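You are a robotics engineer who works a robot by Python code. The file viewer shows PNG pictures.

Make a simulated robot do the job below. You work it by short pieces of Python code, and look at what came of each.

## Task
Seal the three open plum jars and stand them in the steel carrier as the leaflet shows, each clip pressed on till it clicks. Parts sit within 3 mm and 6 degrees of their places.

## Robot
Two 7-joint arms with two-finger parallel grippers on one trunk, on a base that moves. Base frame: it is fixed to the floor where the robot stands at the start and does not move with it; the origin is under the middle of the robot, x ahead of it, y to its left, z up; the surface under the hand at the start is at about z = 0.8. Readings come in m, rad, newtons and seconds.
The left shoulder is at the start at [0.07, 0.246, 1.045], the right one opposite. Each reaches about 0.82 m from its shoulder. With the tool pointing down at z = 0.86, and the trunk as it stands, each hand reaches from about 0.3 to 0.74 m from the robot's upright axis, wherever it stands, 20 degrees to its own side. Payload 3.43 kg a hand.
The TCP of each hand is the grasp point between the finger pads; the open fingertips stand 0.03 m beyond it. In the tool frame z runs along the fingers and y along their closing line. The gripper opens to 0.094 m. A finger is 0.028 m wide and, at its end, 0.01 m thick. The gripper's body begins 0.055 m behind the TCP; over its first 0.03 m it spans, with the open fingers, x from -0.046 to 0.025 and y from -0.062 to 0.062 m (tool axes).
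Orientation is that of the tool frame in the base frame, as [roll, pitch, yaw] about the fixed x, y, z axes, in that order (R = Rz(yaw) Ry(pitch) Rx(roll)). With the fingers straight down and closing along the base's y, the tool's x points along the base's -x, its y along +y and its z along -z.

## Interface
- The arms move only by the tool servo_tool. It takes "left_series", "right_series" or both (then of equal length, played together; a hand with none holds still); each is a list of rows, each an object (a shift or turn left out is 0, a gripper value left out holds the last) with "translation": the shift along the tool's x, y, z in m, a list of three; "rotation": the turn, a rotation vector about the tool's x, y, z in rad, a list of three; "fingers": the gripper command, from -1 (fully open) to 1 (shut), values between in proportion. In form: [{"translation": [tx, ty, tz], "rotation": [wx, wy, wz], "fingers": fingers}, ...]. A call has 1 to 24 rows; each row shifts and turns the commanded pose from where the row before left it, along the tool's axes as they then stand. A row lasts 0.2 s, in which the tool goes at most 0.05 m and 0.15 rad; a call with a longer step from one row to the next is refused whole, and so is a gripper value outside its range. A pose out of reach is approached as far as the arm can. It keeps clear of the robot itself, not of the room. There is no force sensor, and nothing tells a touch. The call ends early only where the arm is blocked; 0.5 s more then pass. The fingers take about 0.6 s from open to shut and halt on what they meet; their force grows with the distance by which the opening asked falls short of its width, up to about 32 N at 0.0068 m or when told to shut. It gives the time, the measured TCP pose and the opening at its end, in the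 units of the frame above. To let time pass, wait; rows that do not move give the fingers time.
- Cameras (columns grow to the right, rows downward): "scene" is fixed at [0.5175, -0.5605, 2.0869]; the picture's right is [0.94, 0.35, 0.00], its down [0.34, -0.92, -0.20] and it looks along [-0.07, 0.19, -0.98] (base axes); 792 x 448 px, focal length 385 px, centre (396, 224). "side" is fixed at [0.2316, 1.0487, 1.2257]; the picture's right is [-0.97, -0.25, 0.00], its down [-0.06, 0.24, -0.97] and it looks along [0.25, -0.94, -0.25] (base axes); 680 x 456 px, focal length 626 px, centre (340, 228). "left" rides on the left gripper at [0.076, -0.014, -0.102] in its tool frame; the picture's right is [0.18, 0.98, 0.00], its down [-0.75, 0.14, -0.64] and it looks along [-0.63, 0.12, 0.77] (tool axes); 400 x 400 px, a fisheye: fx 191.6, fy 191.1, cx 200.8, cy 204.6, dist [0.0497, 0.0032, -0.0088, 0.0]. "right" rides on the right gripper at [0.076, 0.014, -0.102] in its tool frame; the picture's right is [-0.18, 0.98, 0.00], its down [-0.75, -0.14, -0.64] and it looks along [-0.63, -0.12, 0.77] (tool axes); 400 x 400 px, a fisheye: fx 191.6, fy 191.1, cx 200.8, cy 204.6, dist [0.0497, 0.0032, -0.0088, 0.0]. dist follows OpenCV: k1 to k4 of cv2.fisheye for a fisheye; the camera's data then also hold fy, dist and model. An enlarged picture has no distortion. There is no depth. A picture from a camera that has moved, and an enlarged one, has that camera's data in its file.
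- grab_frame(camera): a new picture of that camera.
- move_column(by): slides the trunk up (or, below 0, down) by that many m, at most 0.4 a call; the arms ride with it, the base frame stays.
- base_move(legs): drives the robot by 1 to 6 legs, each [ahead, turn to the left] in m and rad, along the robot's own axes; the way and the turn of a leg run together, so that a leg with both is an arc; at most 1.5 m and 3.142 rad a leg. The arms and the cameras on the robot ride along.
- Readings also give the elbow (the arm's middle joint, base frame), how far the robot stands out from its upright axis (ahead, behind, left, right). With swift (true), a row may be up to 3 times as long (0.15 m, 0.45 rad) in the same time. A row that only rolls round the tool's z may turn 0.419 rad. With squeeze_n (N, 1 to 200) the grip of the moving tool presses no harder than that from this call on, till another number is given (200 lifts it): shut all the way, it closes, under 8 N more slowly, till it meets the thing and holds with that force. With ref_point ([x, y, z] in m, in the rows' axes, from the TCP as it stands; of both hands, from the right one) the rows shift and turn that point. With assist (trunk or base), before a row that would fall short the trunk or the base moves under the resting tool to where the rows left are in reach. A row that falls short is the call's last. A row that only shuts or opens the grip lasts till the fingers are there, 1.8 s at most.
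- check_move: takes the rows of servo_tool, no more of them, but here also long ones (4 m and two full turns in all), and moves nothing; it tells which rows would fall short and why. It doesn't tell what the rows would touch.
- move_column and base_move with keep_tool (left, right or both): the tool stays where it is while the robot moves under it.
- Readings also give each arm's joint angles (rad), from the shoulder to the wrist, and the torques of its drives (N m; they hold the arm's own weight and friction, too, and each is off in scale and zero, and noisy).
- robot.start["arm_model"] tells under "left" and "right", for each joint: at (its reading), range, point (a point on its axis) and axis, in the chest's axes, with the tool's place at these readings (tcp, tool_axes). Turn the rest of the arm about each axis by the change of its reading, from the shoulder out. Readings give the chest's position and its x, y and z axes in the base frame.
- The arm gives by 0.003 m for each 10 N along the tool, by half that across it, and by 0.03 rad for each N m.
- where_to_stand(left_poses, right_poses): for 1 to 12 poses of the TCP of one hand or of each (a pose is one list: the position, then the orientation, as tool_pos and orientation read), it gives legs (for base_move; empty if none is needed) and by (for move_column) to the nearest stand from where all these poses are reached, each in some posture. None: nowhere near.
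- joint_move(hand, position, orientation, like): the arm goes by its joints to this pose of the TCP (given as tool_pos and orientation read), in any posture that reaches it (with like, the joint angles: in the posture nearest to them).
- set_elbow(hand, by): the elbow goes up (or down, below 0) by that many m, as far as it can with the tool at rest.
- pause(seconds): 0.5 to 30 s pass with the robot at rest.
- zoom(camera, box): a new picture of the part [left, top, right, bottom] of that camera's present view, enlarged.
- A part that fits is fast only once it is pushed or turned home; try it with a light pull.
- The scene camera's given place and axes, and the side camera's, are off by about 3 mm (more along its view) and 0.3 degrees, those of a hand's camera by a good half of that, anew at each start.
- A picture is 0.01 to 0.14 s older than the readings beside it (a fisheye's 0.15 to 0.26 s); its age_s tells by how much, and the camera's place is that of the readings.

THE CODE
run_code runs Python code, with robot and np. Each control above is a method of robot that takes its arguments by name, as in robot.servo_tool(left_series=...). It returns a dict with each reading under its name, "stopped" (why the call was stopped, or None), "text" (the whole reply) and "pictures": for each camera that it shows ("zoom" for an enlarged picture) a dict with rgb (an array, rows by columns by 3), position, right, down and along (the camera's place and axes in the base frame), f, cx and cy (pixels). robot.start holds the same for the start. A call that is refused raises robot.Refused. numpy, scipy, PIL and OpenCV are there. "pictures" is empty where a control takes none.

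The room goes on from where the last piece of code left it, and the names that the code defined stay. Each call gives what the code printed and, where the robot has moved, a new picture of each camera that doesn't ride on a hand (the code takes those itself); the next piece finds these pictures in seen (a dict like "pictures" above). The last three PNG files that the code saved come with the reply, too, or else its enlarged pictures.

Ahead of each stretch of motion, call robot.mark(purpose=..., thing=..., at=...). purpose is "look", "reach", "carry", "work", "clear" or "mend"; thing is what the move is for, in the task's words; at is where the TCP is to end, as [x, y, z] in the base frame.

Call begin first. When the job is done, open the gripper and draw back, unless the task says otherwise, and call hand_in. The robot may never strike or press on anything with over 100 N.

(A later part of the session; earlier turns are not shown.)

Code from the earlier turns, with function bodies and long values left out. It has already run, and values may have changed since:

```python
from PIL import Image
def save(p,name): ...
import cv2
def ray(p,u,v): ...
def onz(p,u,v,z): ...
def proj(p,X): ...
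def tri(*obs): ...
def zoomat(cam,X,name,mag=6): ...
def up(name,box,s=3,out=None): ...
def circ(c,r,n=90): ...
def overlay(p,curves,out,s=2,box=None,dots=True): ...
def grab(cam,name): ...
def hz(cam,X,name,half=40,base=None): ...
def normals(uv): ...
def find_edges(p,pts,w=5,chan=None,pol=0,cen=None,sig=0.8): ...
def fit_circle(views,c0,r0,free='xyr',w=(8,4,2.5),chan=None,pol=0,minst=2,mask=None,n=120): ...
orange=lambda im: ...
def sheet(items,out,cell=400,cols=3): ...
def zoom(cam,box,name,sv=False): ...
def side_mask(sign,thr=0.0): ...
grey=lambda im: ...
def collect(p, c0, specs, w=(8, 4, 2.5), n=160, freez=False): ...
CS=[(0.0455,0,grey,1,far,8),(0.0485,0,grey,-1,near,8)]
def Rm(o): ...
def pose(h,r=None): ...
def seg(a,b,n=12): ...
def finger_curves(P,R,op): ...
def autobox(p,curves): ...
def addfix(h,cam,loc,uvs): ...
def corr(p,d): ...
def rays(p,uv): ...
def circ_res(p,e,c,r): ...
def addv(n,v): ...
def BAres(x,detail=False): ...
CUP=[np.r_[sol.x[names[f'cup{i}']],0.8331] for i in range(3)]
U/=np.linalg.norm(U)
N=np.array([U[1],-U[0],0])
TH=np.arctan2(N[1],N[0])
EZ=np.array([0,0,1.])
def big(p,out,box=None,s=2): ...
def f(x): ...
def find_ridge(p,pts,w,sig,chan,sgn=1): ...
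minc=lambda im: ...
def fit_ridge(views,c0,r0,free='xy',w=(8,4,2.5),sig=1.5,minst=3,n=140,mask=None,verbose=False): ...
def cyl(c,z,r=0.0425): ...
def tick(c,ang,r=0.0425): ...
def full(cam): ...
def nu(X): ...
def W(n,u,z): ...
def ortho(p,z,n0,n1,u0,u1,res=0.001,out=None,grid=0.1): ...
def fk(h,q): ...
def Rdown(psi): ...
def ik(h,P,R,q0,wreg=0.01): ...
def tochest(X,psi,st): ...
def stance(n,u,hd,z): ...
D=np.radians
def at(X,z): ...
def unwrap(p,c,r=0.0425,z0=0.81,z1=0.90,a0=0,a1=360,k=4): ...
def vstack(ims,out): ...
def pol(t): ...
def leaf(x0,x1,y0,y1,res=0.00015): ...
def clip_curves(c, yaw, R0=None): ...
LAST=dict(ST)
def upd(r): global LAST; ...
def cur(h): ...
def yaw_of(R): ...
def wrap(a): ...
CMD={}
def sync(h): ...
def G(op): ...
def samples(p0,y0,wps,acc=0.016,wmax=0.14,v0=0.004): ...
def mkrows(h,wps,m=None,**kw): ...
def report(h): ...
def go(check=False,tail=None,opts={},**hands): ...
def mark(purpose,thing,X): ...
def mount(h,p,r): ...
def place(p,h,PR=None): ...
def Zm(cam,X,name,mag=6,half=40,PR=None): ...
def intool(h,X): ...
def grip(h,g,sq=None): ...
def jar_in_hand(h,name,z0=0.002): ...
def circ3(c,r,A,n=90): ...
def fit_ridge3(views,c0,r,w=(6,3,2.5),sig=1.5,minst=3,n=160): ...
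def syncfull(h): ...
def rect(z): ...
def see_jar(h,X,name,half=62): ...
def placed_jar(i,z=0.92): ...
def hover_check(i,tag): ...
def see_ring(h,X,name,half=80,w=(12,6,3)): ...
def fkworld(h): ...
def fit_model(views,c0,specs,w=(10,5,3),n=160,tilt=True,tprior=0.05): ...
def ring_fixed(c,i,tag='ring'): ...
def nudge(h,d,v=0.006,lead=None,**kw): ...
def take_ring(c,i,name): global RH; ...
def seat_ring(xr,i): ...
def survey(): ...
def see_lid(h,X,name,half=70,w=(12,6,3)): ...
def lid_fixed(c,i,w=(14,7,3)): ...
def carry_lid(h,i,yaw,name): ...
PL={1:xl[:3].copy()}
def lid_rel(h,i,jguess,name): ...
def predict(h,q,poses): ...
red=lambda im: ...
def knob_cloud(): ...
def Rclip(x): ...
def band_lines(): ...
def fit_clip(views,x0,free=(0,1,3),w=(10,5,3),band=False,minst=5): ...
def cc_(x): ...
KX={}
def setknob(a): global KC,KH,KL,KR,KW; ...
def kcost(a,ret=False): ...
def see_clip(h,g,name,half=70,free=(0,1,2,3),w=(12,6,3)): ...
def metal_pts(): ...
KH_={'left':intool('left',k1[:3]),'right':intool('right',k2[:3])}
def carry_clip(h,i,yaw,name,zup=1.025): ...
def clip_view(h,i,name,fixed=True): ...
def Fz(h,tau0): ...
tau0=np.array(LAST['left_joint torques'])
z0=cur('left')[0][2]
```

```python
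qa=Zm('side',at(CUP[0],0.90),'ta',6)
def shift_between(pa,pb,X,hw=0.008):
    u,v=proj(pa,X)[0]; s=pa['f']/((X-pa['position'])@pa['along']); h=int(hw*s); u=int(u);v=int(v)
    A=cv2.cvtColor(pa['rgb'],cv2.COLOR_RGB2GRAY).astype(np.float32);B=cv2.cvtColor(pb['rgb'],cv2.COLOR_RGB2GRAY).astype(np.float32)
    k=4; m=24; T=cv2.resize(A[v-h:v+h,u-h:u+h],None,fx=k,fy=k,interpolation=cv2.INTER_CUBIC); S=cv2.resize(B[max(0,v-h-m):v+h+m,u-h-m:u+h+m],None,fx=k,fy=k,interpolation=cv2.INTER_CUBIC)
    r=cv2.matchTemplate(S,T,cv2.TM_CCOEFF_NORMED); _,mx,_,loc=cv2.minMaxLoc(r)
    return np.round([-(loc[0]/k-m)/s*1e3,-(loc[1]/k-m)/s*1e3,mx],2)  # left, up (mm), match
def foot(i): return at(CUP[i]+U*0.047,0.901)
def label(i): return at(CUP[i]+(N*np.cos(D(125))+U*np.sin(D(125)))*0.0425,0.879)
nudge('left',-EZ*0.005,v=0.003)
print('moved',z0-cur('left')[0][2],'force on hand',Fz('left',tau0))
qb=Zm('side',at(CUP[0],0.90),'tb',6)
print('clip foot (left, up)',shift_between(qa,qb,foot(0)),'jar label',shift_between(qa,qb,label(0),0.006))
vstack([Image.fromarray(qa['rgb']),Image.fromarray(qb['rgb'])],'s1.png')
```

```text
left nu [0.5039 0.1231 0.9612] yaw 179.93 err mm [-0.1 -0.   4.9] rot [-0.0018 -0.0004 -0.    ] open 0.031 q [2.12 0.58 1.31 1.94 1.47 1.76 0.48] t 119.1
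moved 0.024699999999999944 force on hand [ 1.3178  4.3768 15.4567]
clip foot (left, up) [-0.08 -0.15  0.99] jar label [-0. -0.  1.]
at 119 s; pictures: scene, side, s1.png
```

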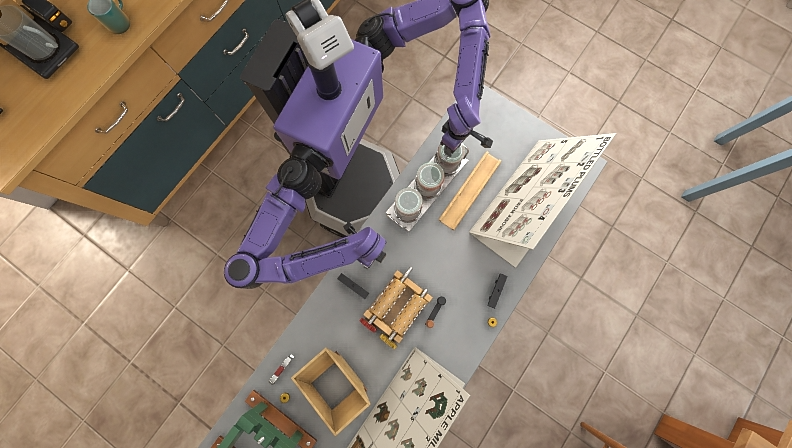

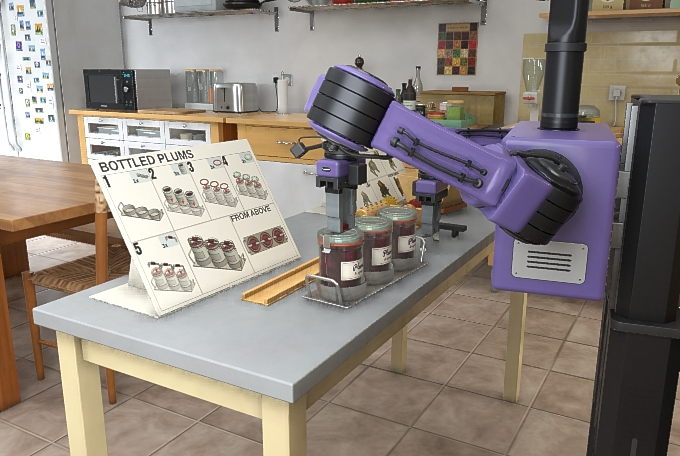

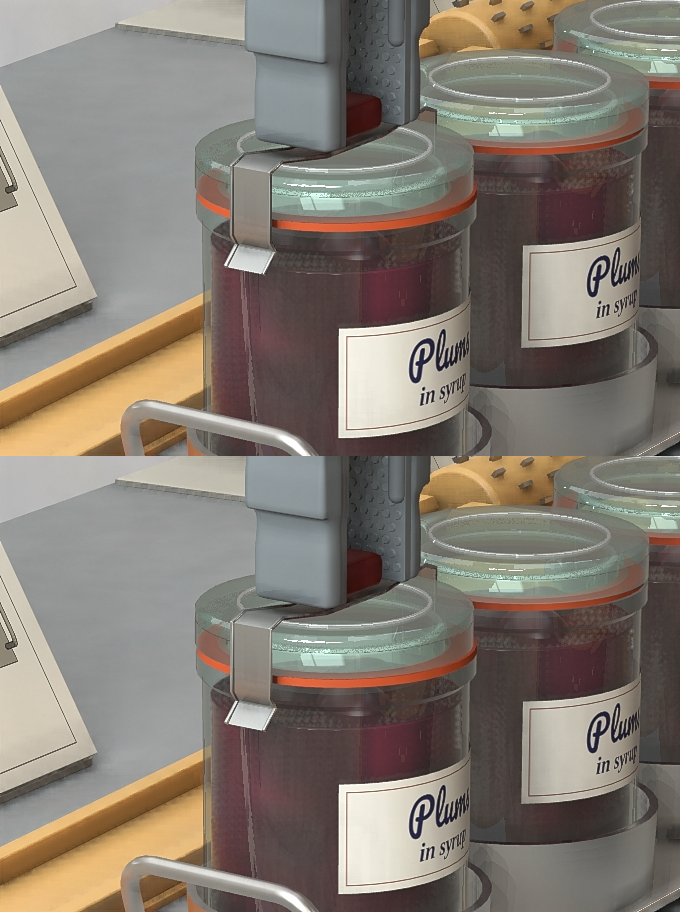

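```python
nudge('left',EZ*0.0115,v=0.004)
print('moved',z0-cur('left')[0][2],'force on hand',Fz('left',tau0))
qc=Zm('side',at(CUP[0],0.90),'tc',6)
print('clip foot (left, up)',shift_between(qb,qc,foot(0)),'jar label',shift_between(qb,qc,label(0),0.006))
vstack([Image.fromarray(qb['rgb']),Image.fromarray(qc['rgb'])],'s1.png')
```

```text
left nu [0.5042 0.123  0.9613] yaw 179.81 err mm [  0.3  -0.1 -11.4] rot [-0.0037  0.0003 -0.002 ] open 0.031 q [2.12 0.58 1.31 1.95 1.47 1.76 0.48] t 119.9
moved 0.024599999999999955 force on hand [ 0.7793  0.1222 -7.762 ]
clip foot (left, up) [-0.    0.08  0.99] jar label [-0.    0.08  1.  ]
at 120 s; pictures: scene, side, s1.png
```

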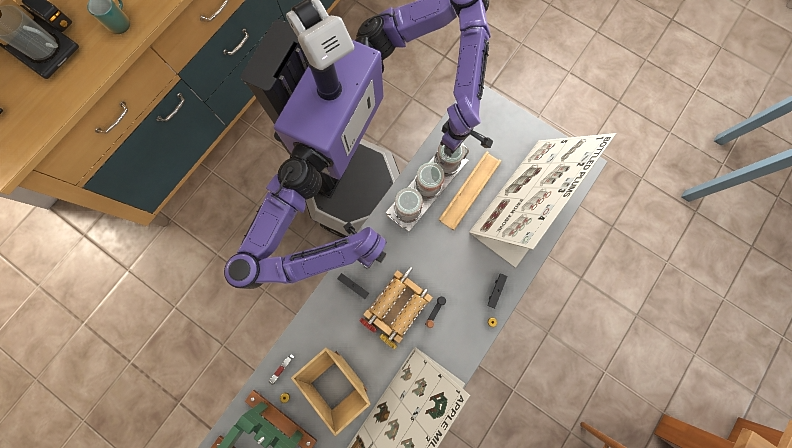

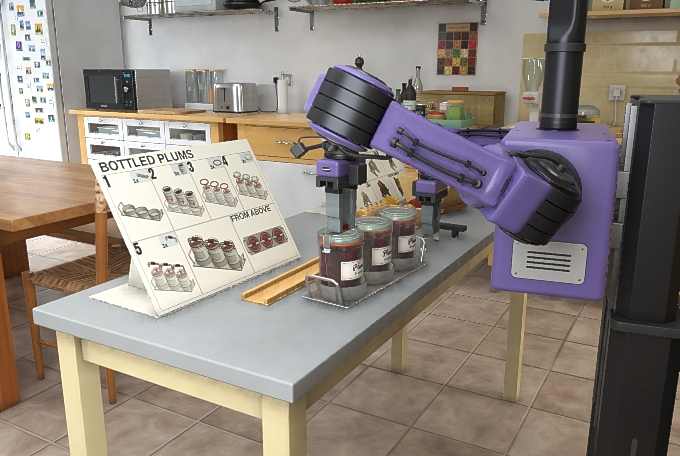

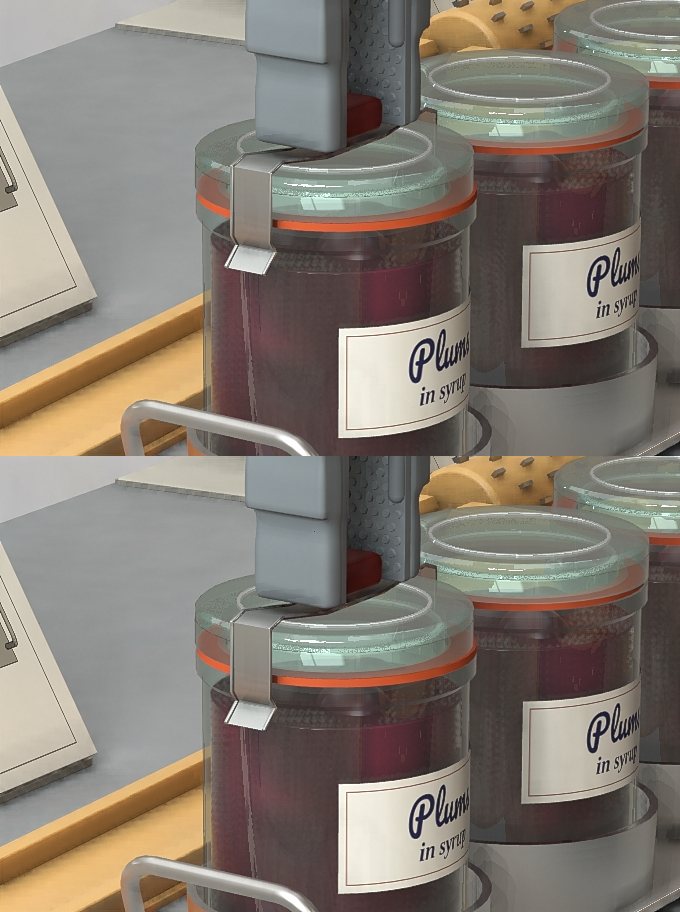

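```python
nudge('left',EZ*0.003,v=0.003)
print('moved',z0-cur('left')[0][2],'force on hand',Fz('left',tau0))
qc=Zm('side',at(CUP[0],0.90),'tc',6)
print('clip foot (left, up)',shift_between(qb,qc,foot(0)),'jar label',shift_between(qb,qc,label(0),0.006),'jar2 label',shift_between(qb,qc,label(1),0.006))
vstack([Image.fromarray(qb['rgb']),Image.fromarray(qc['rgb'])],'s1.png')
```

```text
left nu [0.502  0.1227 0.9642] yaw 179.93 err mm [-2.2 -0.4 -0.1] rot [-0.0069  0.0003  0.002 ] open 0.031 q [2.13 0.58 1.31 1.94 1.48 1.76 0.48] t 120.4
moved 0.021700000000000053 force on hand [ 0.8988  1.4654 -9.9291]
clip foot (left, up) [-0.3   2.66  0.99] jar label [-0.38  2.66  1.  ] jar2 label [-0. -0.  1.]
at 120 s; pictures: scene, side, s1.png
```

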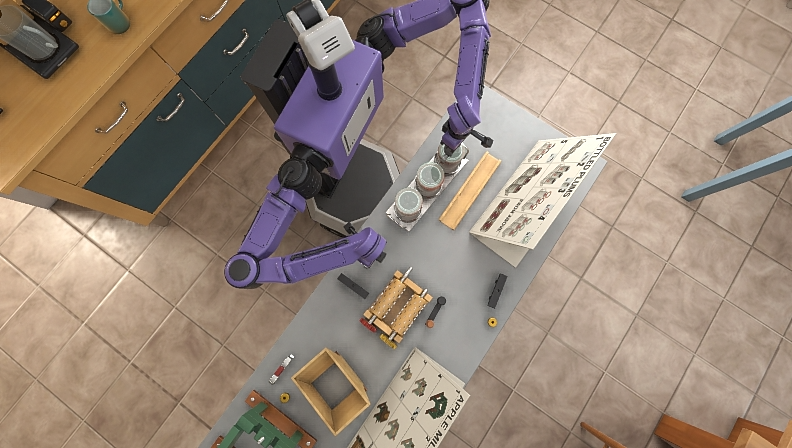

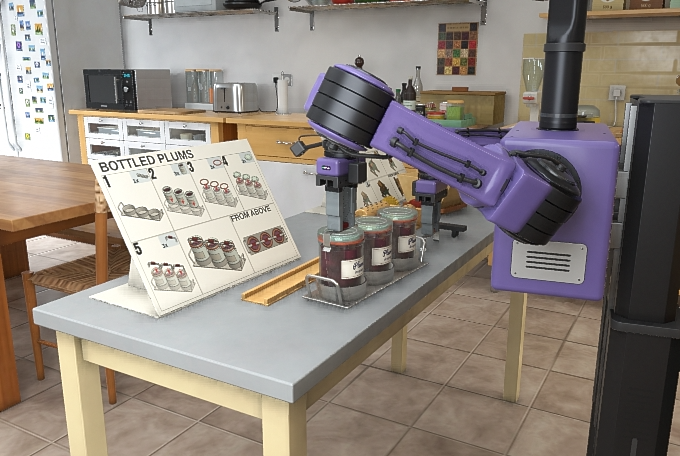

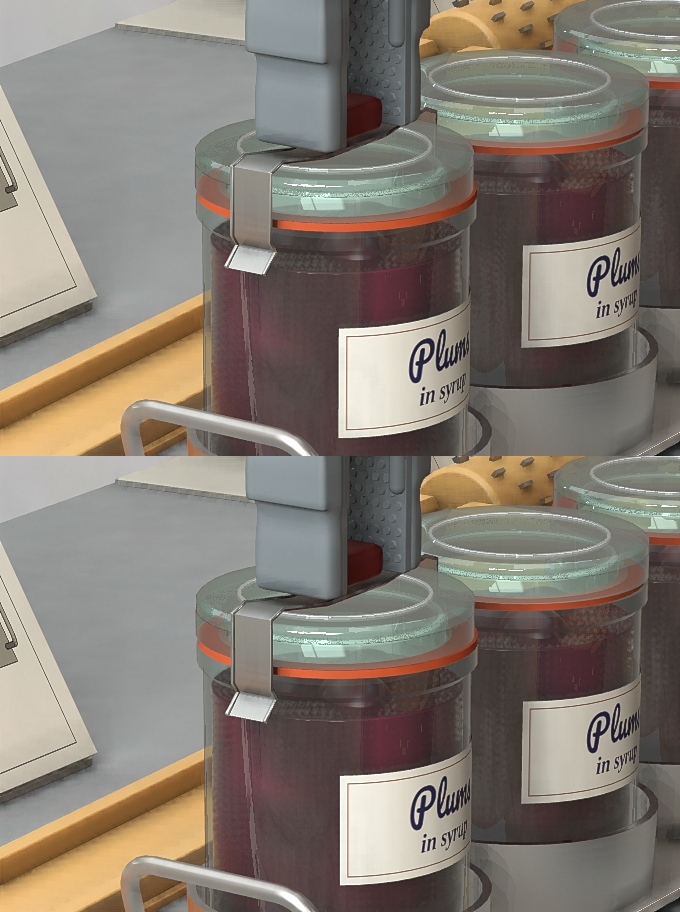

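```python
nudge('left',-EZ*0.0073-N*0.0003,v=0.003)
qc=Zm('side',at(CUP[0],0.90),'tc',6)
print('force',Fz('left',tau0),'clip foot (left, up)',shift_between(qb,qc,foot(0)),'jar label',shift_between(qb,qc,label(0),0.006))
if abs(shift_between(qb,qc,label(0),0.006)[1])<0.3:
    mark('clear','first clip',W(0.53,0.36,1.05))
    grip('left',G(0.043))
    sync('left');sync('right'); P0=CMD['left'][0]; Q0=CMD['right'][0]
    mark('carry','second clip',at(PL[1],0.963))
    tg=PL[1]-Rdown(TH)@KH_['right']+N*0.0003
    wl=[dict(p=at(P0,1.03),v=0.035,r=0.035),dict(p=W(0.56,0.36,1.06),g=-1)]
    wr=[dict(p=at(Q0,1.03),v=0.04,r=0.04),dict(p=at(tg,1.025),yaw=0,v=0.045,r=0.018),dict(p=at(tg,0.9715+KH_['right'][2]),yaw=0,v=0.012)]
    go(check=True,left=wl,right=wr,acc=0.014)
    o=predict('right',LAST['right_joint angles'],mkrows('right',wr,m=40)[1]); print(o[-1])
```

```text
left nu [0.5037 0.1214 0.9631] yaw 179.93 err mm [ 2.  -1.3  6.2] rot [-0.0057 -0.0022 -0.    ] open 0.031 q [2.12 0.58 1.31 1.94 1.47 1.76 0.48] t 121.3
force [-0.8081  1.7644 -2.3067] clip foot (left, up) [0.08 0.23 0.99] jar label [0.08 0.3  1.  ]
at 121 s; pictures: scene, side, 435_zoom.png
```

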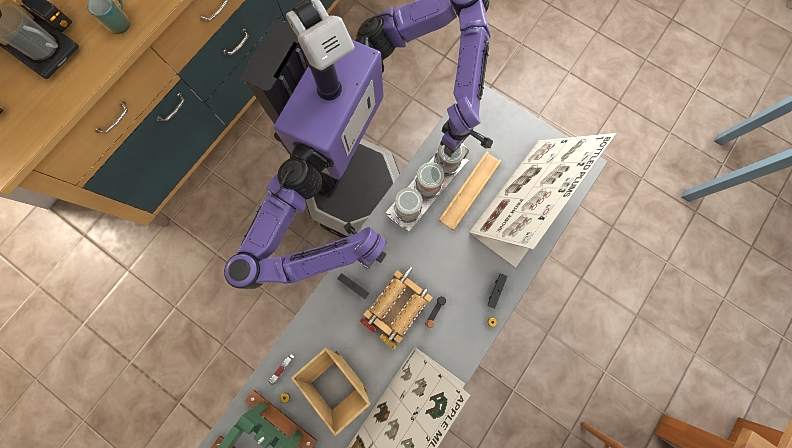

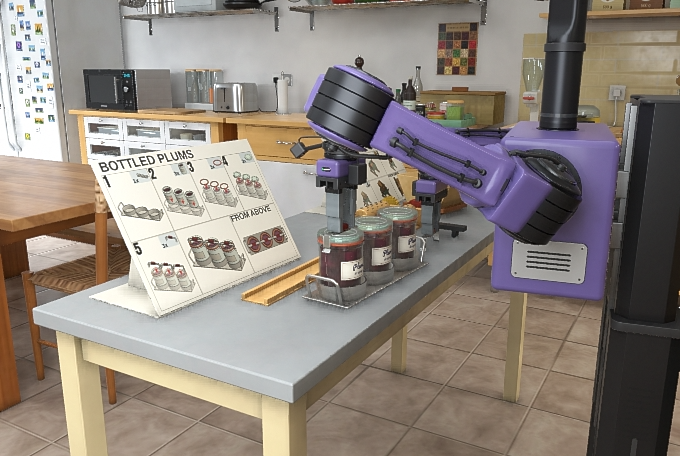

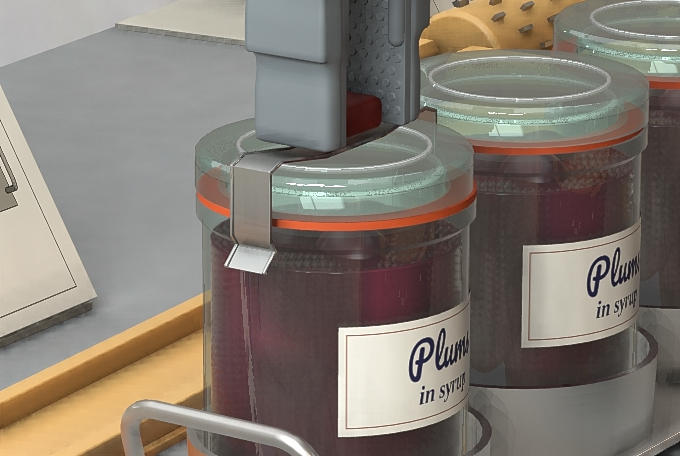

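```python
mark('clear','first clip',W(0.56,0.36,1.06))
grip('left',G(0.043))
sync('left');sync('right'); P0=CMD['left'][0]; Q0=CMD['right'][0]
mark('carry','second clip',at(PL[1],0.963))
tg=PL[1]-Rdown(TH)@KH_['right']+N*0.0003
wl=[dict(p=at(P0,1.04),v=0.035,r=0.035),dict(p=W(0.56,0.36,1.06),g=-1)]
wr=[dict(p=at(Q0,1.03),v=0.04,r=0.04),dict(p=at(tg,1.025),yaw=0,v=0.045,r=0.018),dict(p=at(tg,0.9715+KH_['right'][2]),yaw=0,v=0.012)]
go(check=True,left=wl,right=wr,acc=0.014)
o=predict('right',LAST['right_joint angles'],mkrows('right',wr,m=40)[1]); print(o[-1],np.min([a for a,_ in o],0),np.max([a for a,_ in o],0))
```

```text
left nu [0.5036 0.1213 0.9634] yaw 179.93 err mm [ 1.9 -1.3  6.5] rot [-0.0054 -0.0045 -0.    ] open 0.0429 q [2.12 0.58 1.31 1.94 1.47 1.76 0.48] t 121.9
16 rows
every row is in reach
(array([ 1.8865,  0.5011,  1.6636,  1.9197, -0.5065, -2.1008,  2.4242]), array([ 0.5205, -0.317 ,  1.1333])) [ 1.8115  0.4965  1.3725  1.8938 -0.9068 -2.5801  1.5462] [ 2.0256  1.6985  1.7016  2.445  -0.0936 -1.9816  2.4279]
at 122 s; pictures: scene, side
```

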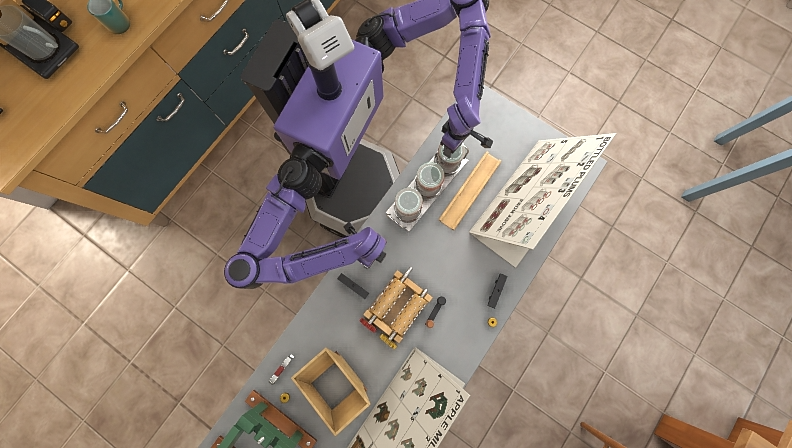

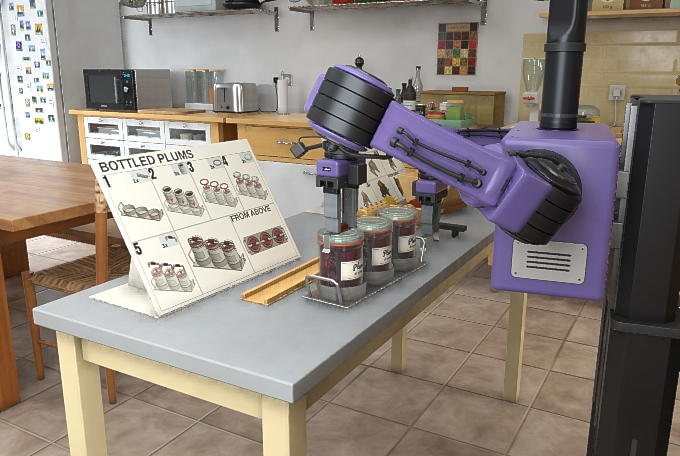

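```python
r=go(left=wl,right=wr,acc=0.014)
k,l=clip_view('right',1,'v54'); print(LAST['right_joint torques'])
def lid_only(i):
    q=Zm('side',PL[i],'t1',6); t=Zm('scene',PL[i],'t3',6)
    x,m,n=fit_ridge3([q,t],PL[i],0.0299,w=(10,5,3),sig=1.2); print('lid',i,'minus cup',nu(x[:3]-CUP[i])*1e3,'z',x[2],'tilt',x[3:],m,n); return x[:3],q,t
PL[0],q,t=lid_only(0)
kf,m,n=fit_clip([q,t],np.r_[at(PL[0],0.9388),TH,0,0],free=(0,1,2,3),w=(10,5,3)); print('clip 1 minus cup',nu(kf[:3]-CUP[0])*1e3,kf[2],np.degrees(kf[3]-TH),m,n)
sheet([(v,cc_(kf)+[circ(PL[0],.0299)]) for v in(q,t)],'s2.png',cell=700)
```

```text
left nu [0.559  0.3615 1.0572] yaw 179.93 err mm [-1.   1.5 -2.8] rot [-0.0021  0.0018  0.    ] open 0.0938 q [ 2.37  0.81  1.03  1.48  1.37  2.1  -0.42] t 125.6
right nu [0.5051 0.0151 0.9951] yaw -0.05 err mm [ 1.7  1.  -1.4] rot [ 0.0005 -0.0034 -0.0009] open 0.0309 q [ 1.84  0.5   1.71  1.92 -0.51 -2.16  2.47] t 125.6
clip seen [-0.792   0.1134  0.    ] yaw -0.1 tilt [0. 0.] 0.05 44 in tool [-0.5759 -0.0102 24.9982]
lid in hand cam minus known [-0.8754 -0.181  -2.9749] (0.04, 91) clip-lid [ 2.1206  1.3787 46.0761]
[13.55, -0.46, 7.32, -1.26, 0.05, 0.0, 0.18]
lid 0 minus cup [ 1.9805  0.8153 93.8662] z 0.9269661712960314 tilt [0.0011 0.0015] 0.21 202
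clip 1 minus cup [ -4.7259   9.6573 108.8746] 0.9419745964139314 0.5063740898915089 0.26 98
at 126 s; pictures: scene, side, s1.png, s2.png
```

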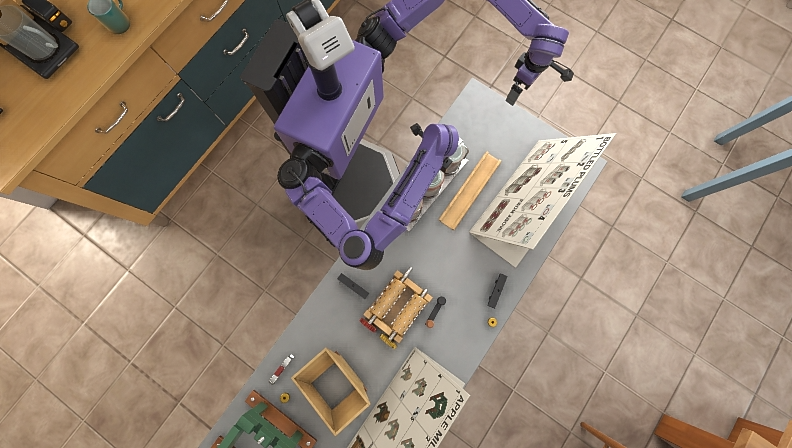

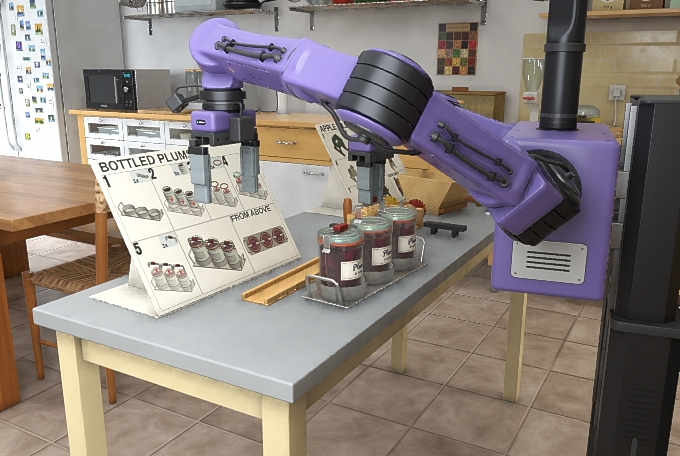

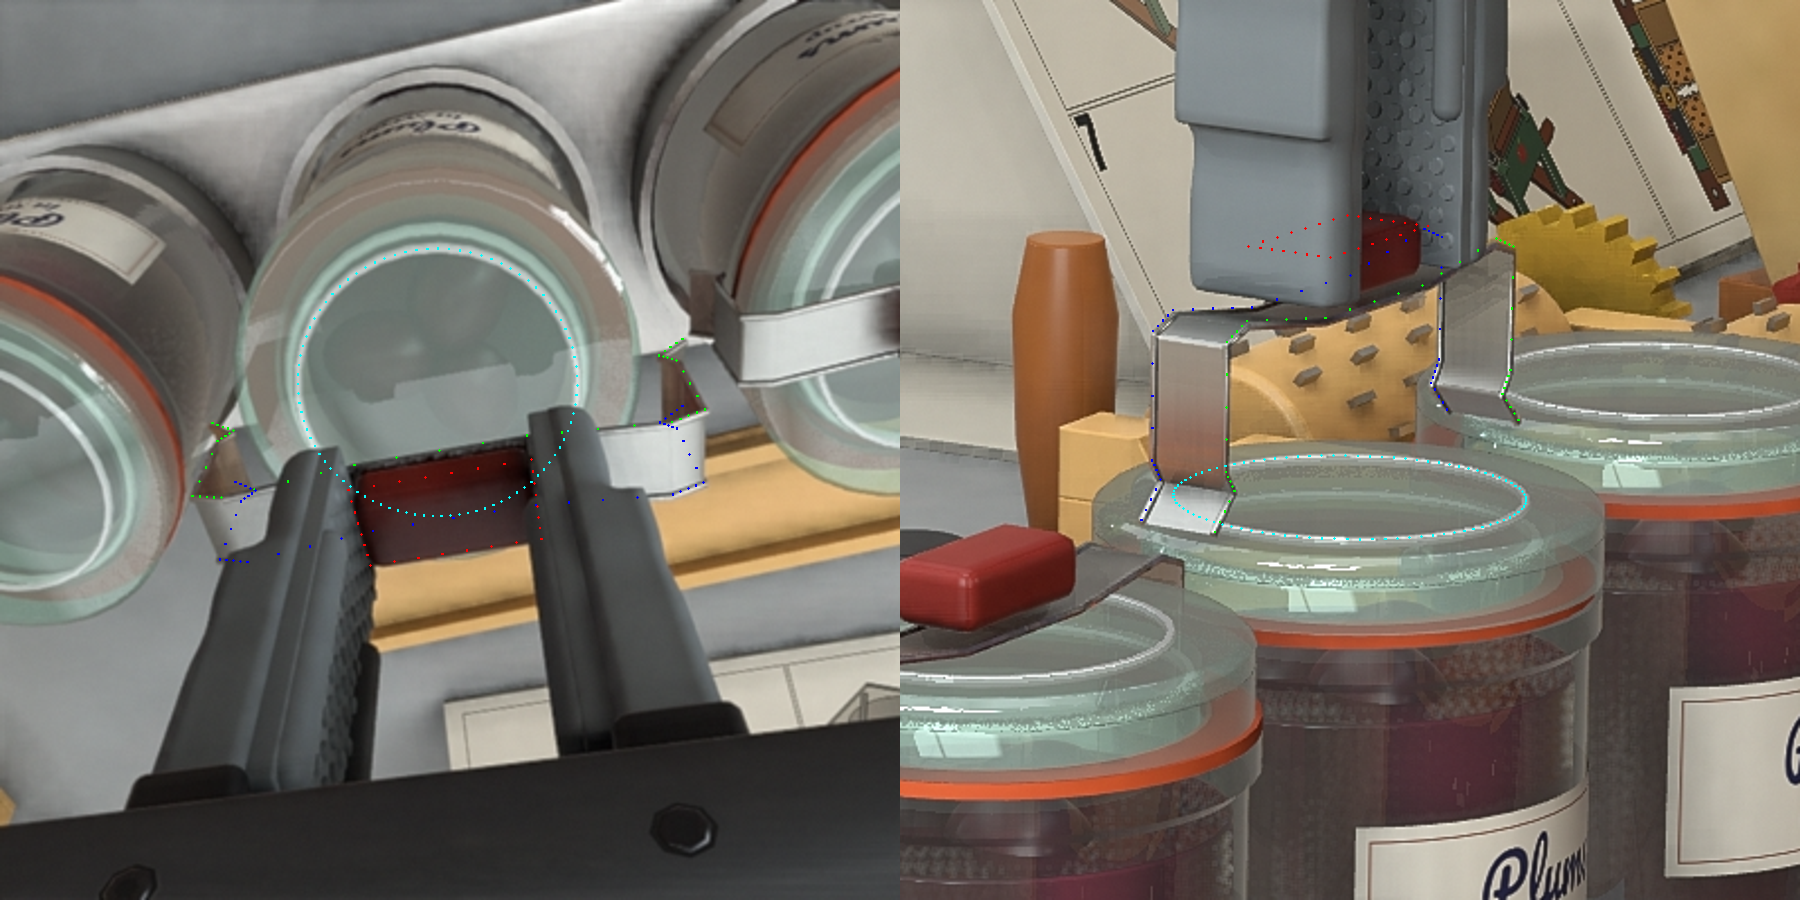

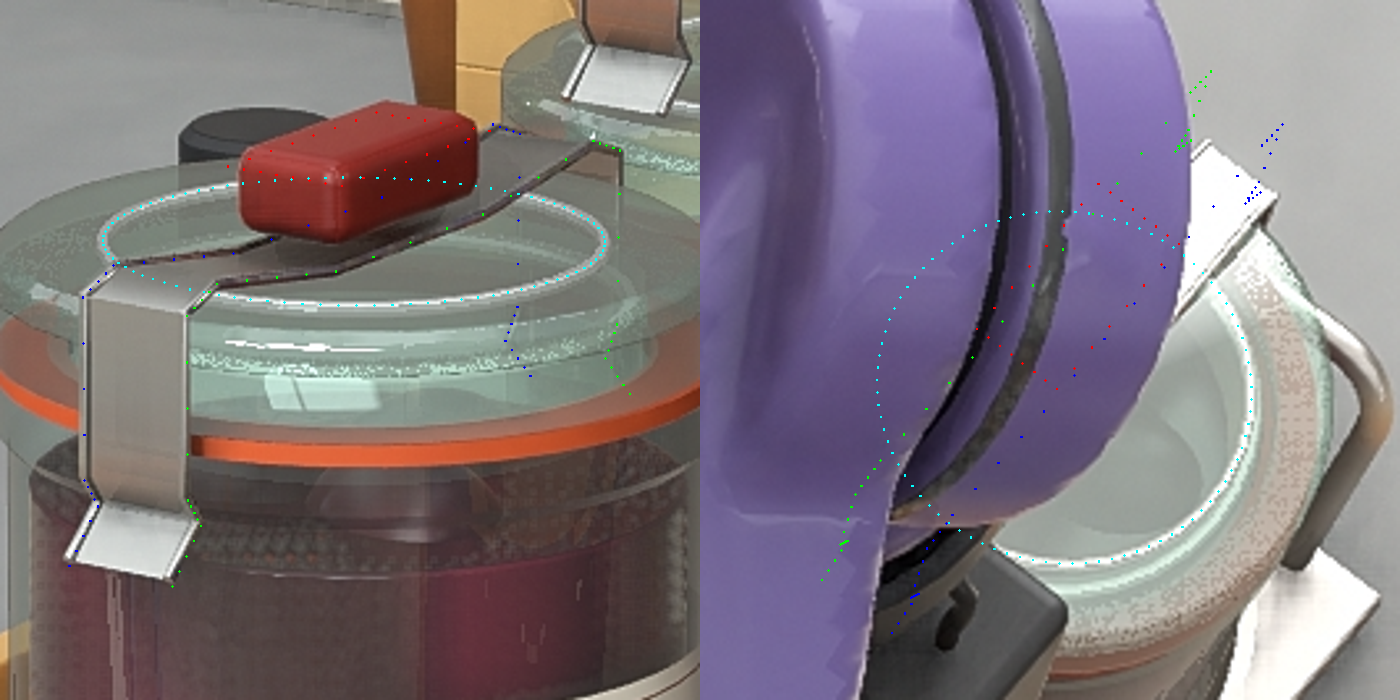

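```python
mark('work','second clip',at(PL[1],0.963))
nudge('right',-N*0.0017-U*0.0012-EZ*0.0095,v=0.004,lead=0.45)
k,l=clip_view('right',1,'v55'); print(LAST['right_joint torques'])
```

```text
right nu [0.5044 0.0132 0.985 ] yaw -0.05 err mm [ 1.  -0.6 -0.6] rot [-0.0016 -0.0026 -0.    ] open 0.0309 q [ 1.82  0.51  1.71  1.94 -0.53 -2.14  2.47] t 126.7
clip seen [-0.7392  0.1192  0.    ] yaw 0.5 tilt [0. 0.] 0.29 61 in tool [-0.6287 -0.0044 24.9981]
lid in hand cam minus known [ 0.2518 -0.5992 -3.1134] (0.06, 83) clip-lid [ 0.3183 -0.0986 36.1148]
[13.27, -0.18, 7.06, -1.25, 0.05, 0.13, 0.1]
at 127 s; pictures: scene, side, s1.png
```

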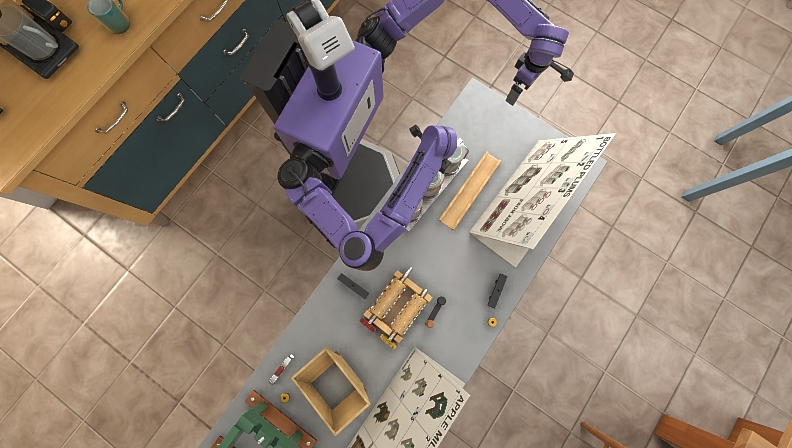

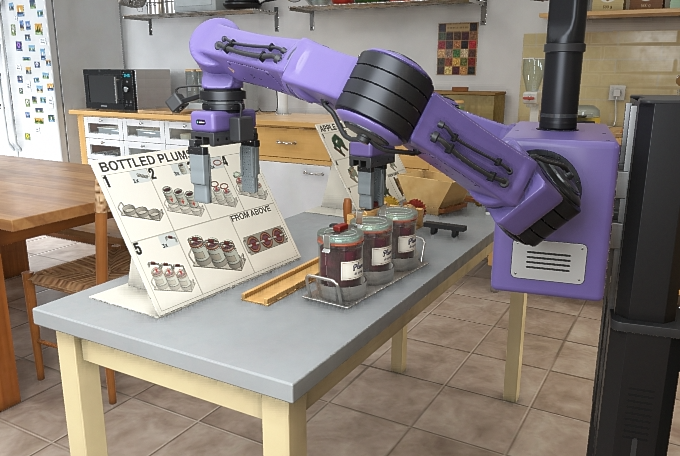

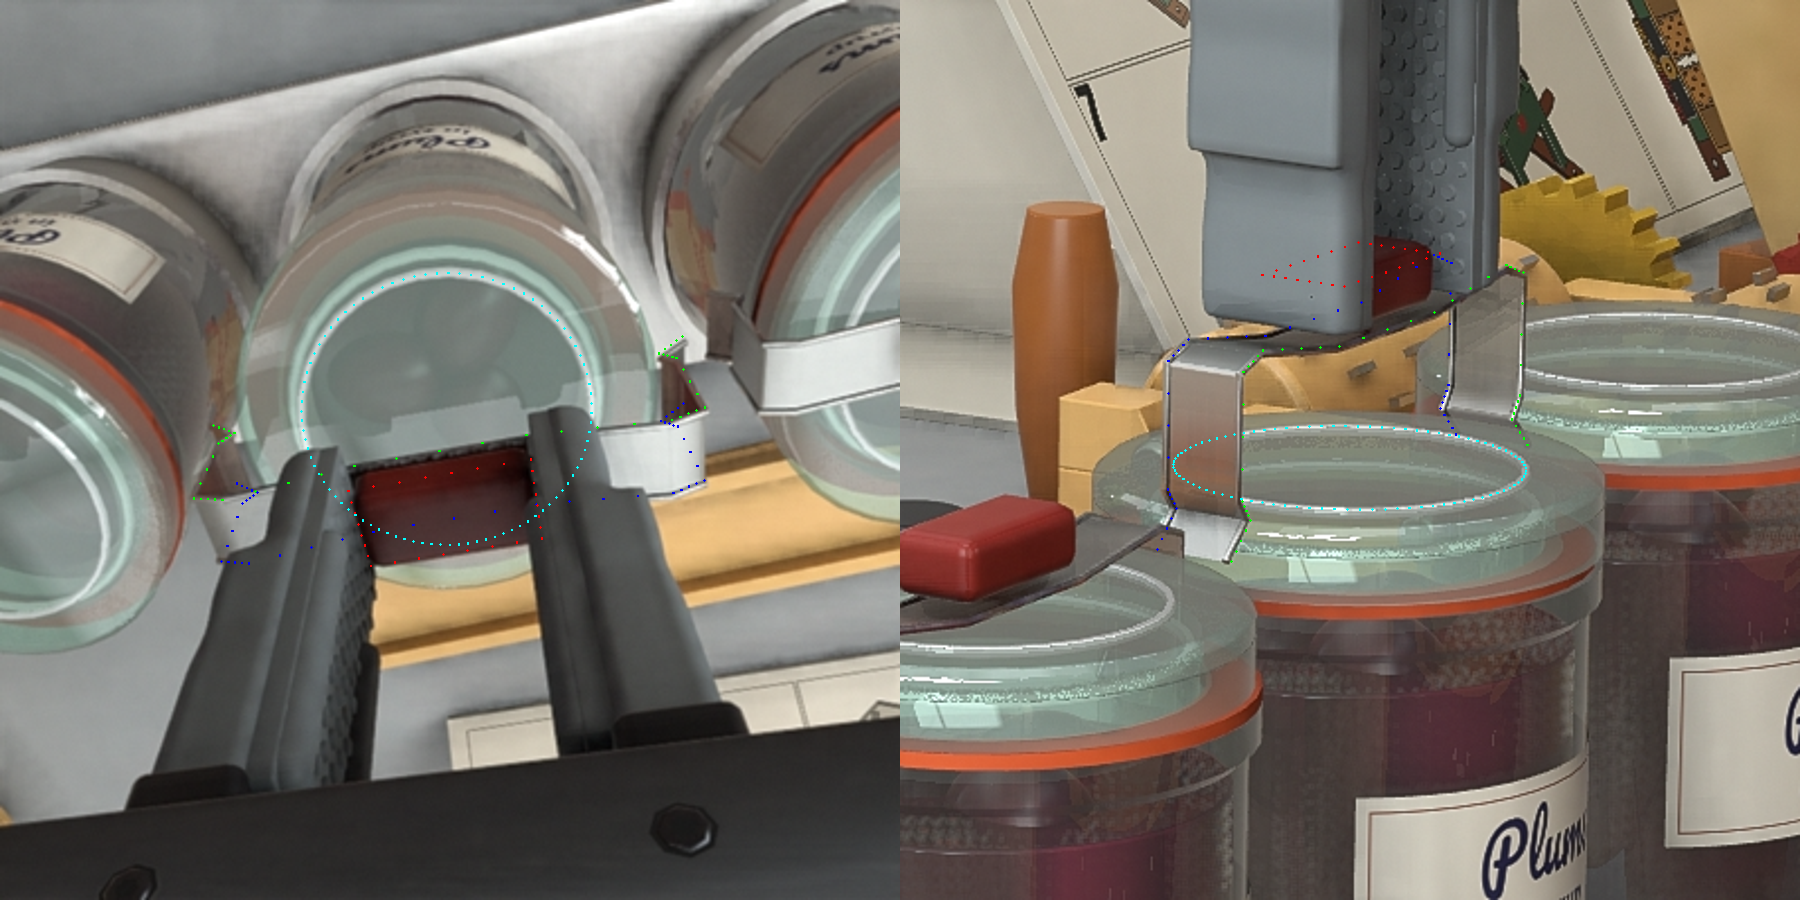

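```python
def press_and_pull(h,i,dz,tag):
    global qa,qb,qc,tau0
    tau0=np.array(LAST[h+'_joint torques']); z0=cur(h)[0][2]
    qa=Zm('side',at(CUP[i],0.90),'ta',6)
    travel=dz-0.0126
    nudge(h,-EZ*(travel+0.007),v=0.005)
    moved=z0-cur(h)[0][2]; print('moved',moved,'expected',travel,'force on hand',Fz(h,tau0))
    qb=Zm('side',at(CUP[i],0.90),'tb',6); print('jar label shift by pressing',shift_between(qa,qb,label(i),0.006))
    k,l=clip_view(h,i,tag)
    if (k[2]-l[2])>0.0135: return False
    nudge(h,EZ*(travel+0.007-moved+0.0068),v=0.004)
    qc=Zm('side',at(CUP[i],0.90),'tc',6); s=shift_between(qb,qc,label(i),0.006)
    print('pull: hand up',cur(h)[0][2]-(z0-moved),'force',Fz(h,tau0),'jar label (left, up)',s)
    vstack([Image.fromarray(qb['rgb']),Image.fromarray(qc['rgb'])],'s2.png'); return s
s=press_and_pull('right',1,k[2]-l[2],'v56')
```

```text
right nu [0.5043 0.0119 0.9617] yaw -0.16 err mm [-0.1 -1.3  7.2] rot [ 0.0001 -0.0075 -0.002 ] open 0.031 q [ 1.76  0.52  1.7   1.97 -0.61 -2.11  2.46] t 128.3
moved 0.023299999999999987 expected 0.02351484543066823 force on hand [ 5.4022  0.2695 16.5503]
jar label shift by pressing [-0.33 -0.08  0.99]
clip seen [-0.1607  0.1547  0.    ] yaw -0.8 tilt [0. 0.] 0.5 70 in tool [-1.2069  0.0313 24.9997]
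lid in hand cam minus known [-0.4444 -1.4961 -1.4138] (0.24, 98) clip-lid [ 1.6203 -0.3877 11.1209]
right nu [0.5038 0.0124 0.9655] yaw 0.06 err mm [ -0.5   0.5 -10.2] rot [ 0.0008 -0.0024  0.004 ] open 0.0309 q [ 1.79  0.52  1.69  1.97 -0.59 -2.1   2.46] t 129.6
pull: hand up 0.0038000000000000256 force [  0.566    1.1493 -10.3223] jar label (left, up) [-1.39  3.52  1.  ]
at 130 s; pictures: scene, side, s1.png, s2.png
```

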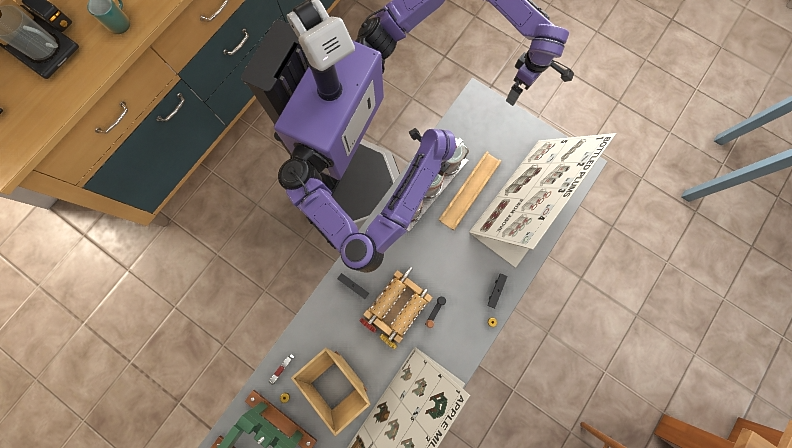

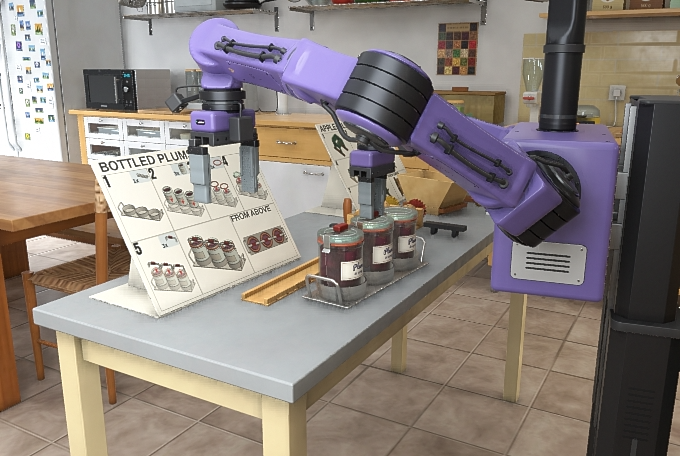

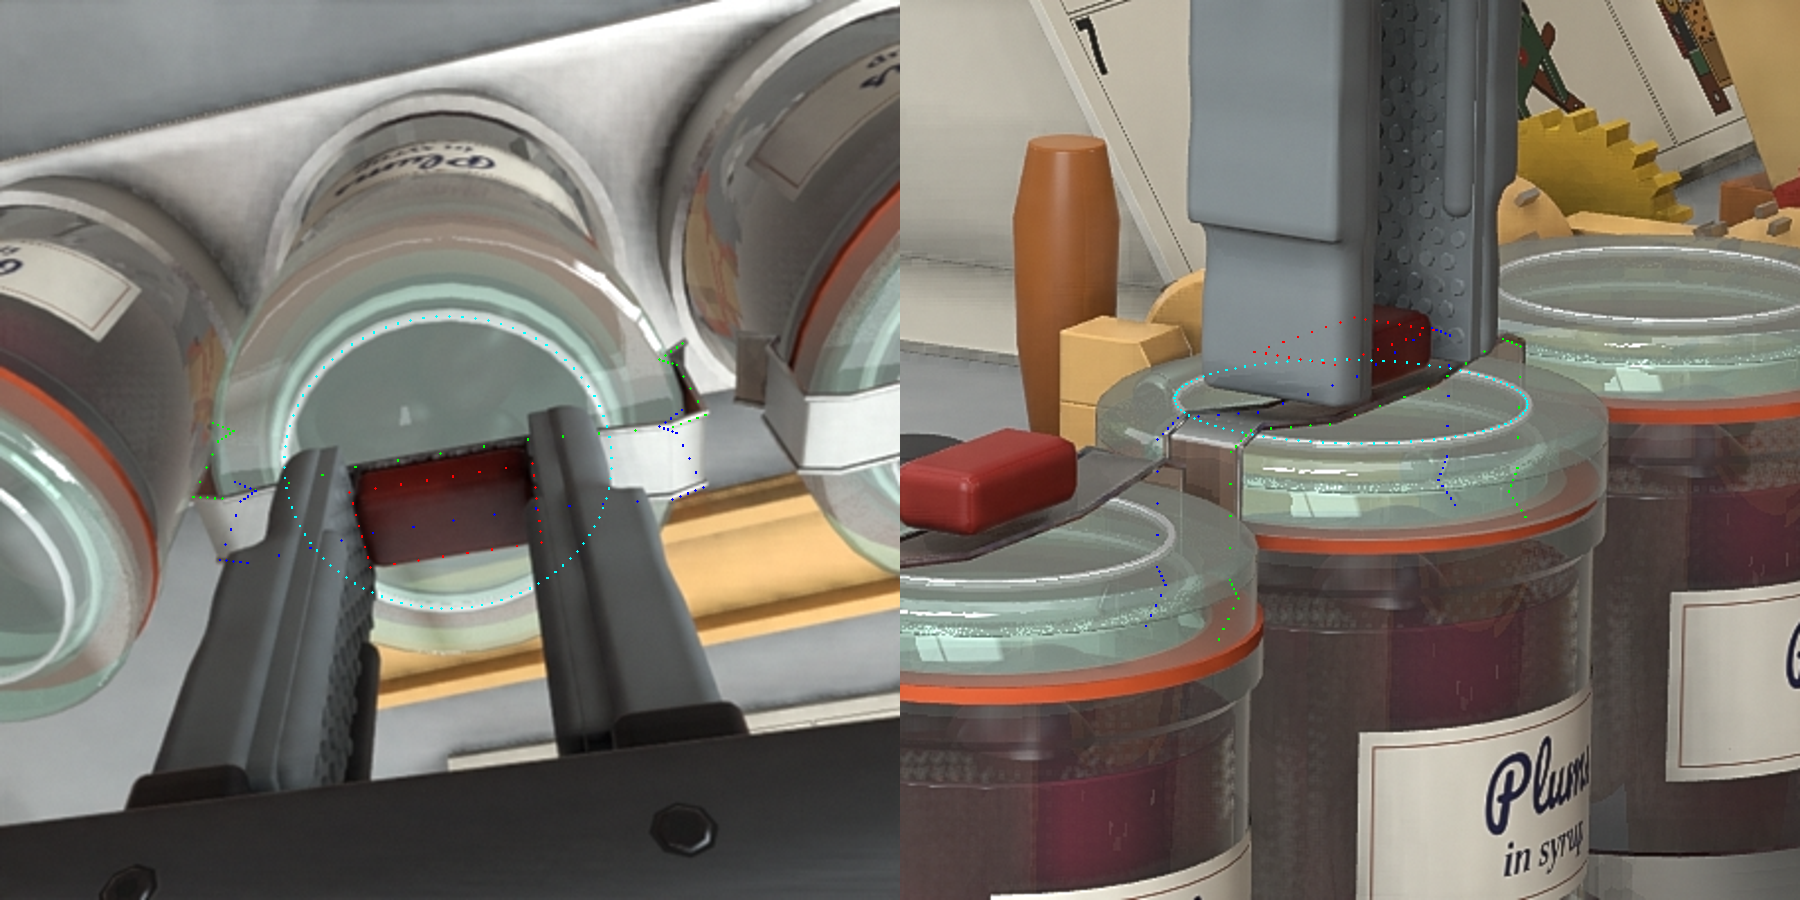

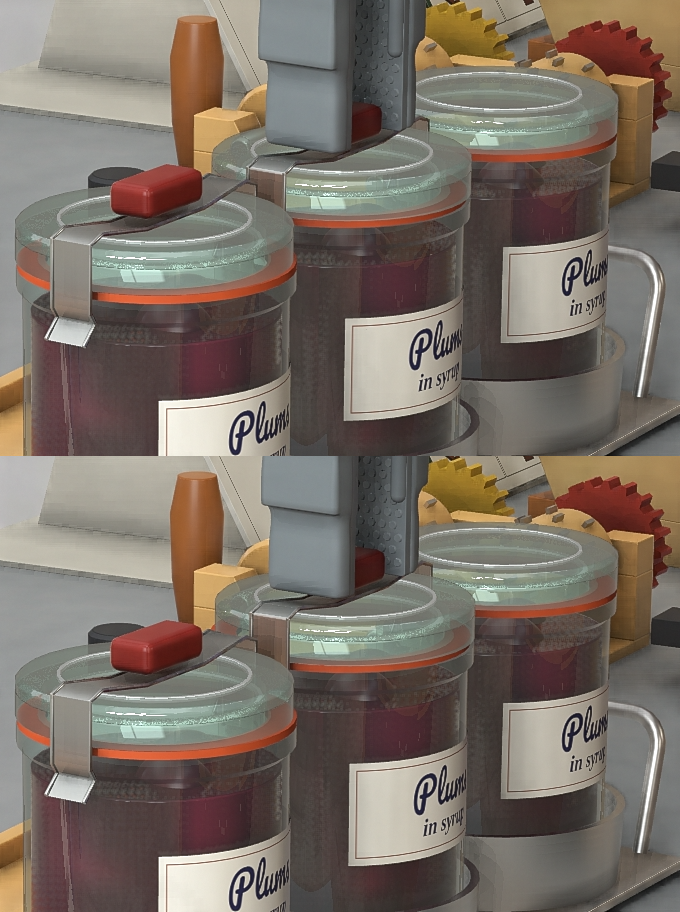

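```python
nudge('right',-EZ*0.0083+N*0.0004,v=0.003)
qc=Zm('side',at(CUP[1],0.90),'tc',6); s=shift_between(qb,qc,label(1),0.006); print('force',Fz('right',tau0),'jar label',s)
P,R=cur('right'); p=Zm('right',PL[1],'v57',half=85); xl=fit_ridge([p],PL[1],0.0299,'xyz',sig=1.5,w=(10,5,3))[0][:3]
p2=Zm('right',CUP[1],'v58',half=60); cc=collect(p2,CUP[1]+xl-PL[1],CS,w=(8,4,3)); print('lid minus cup (hand cam)',nu(xl-cc[0])*1e3,cc[2])
sync('right'); P0=CMD['right'][0]; y3=np.degrees(KX['K3'][3]-TH)
wr=[dict(p=at(P0,1.0),v=0.03,r=0.02),dict(p=W(0.50,-0.60,0.99),yaw=y3,r=0.1,g=G(0.048)),dict(p=at(KX['K3'],0.985),r=0.035),dict(p=at(KX['K3'],0.90),v=0.03)]
go(check=True,right=wr)
o=predict('right',LAST['right_joint angles'],mkrows('right',wr,m=60)[1])
for a,e in o[5::6]: print(a.round(2),e.round(2))
a=Zm('scene',W(.56,-.76,.84),'t2',4.5); b=Zm('side',W(.56,-.76,.86),'t3',5)
vstack([Image.fromarray(a['rgb']),Image.fromarray(b['rgb'])],'s2.png')
```

```text
right nu [0.5022 0.0118 0.962 ] yaw -0.05 err mm [-2.  -0.6  4.8] rot [ 0.0005 -0.0065 -0.002 ] open 0.0309 q [ 1.78  0.52  1.68  1.98 -0.61 -2.09  2.45] t 130.6
force [-0.3654 -3.9055  2.3615] jar label [-1.23  0.08  0.99]
lid minus cup (hand cam) [-1.0224 -0.9716 93.9025] 0.2392578042067
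23 rows
every row is in reach
[ 1.87  0.56  1.7   1.97 -0.47 -2.15  2.45] [ 0.52 -0.33  1.13]
[ 1.88  0.92  1.73  2.21 -0.39 -2.22  2.38] [ 0.48 -0.43  1.11]
[ 1.89  1.3   1.76  2.35 -0.28 -2.35  2.22] [ 0.41 -0.51  1.08]
[ 1.9   1.66  1.77  2.37 -0.18 -2.55  2.02] [ 0.32 -0.55  1.05]
[ 1.9   1.92  1.78  2.28 -0.1  -2.76  1.82] [ 0.25 -0.56  1.03]
[ 1.89  2.05  1.78  2.08 -0.08 -2.95  1.62] [ 0.21 -0.56  1.02]
[ 1.91  2.05  1.77  1.77 -0.08 -3.12  1.44] [ 0.22 -0.56  1.01]
[ 2.    1.9   1.73  1.34 -0.11 -3.33  1.3 ] [ 0.26 -0.56  1.02]
[ 2.29  1.86  1.46  1.13  0.01 -3.63  1.41] [ 0.28 -0.56  1.01]
[ 2.42  1.93  1.3   1.16  0.08 -3.77  1.52] [ 0.28 -0.55  0.98]
at 131 s; pictures: scene, side, s2.png
```

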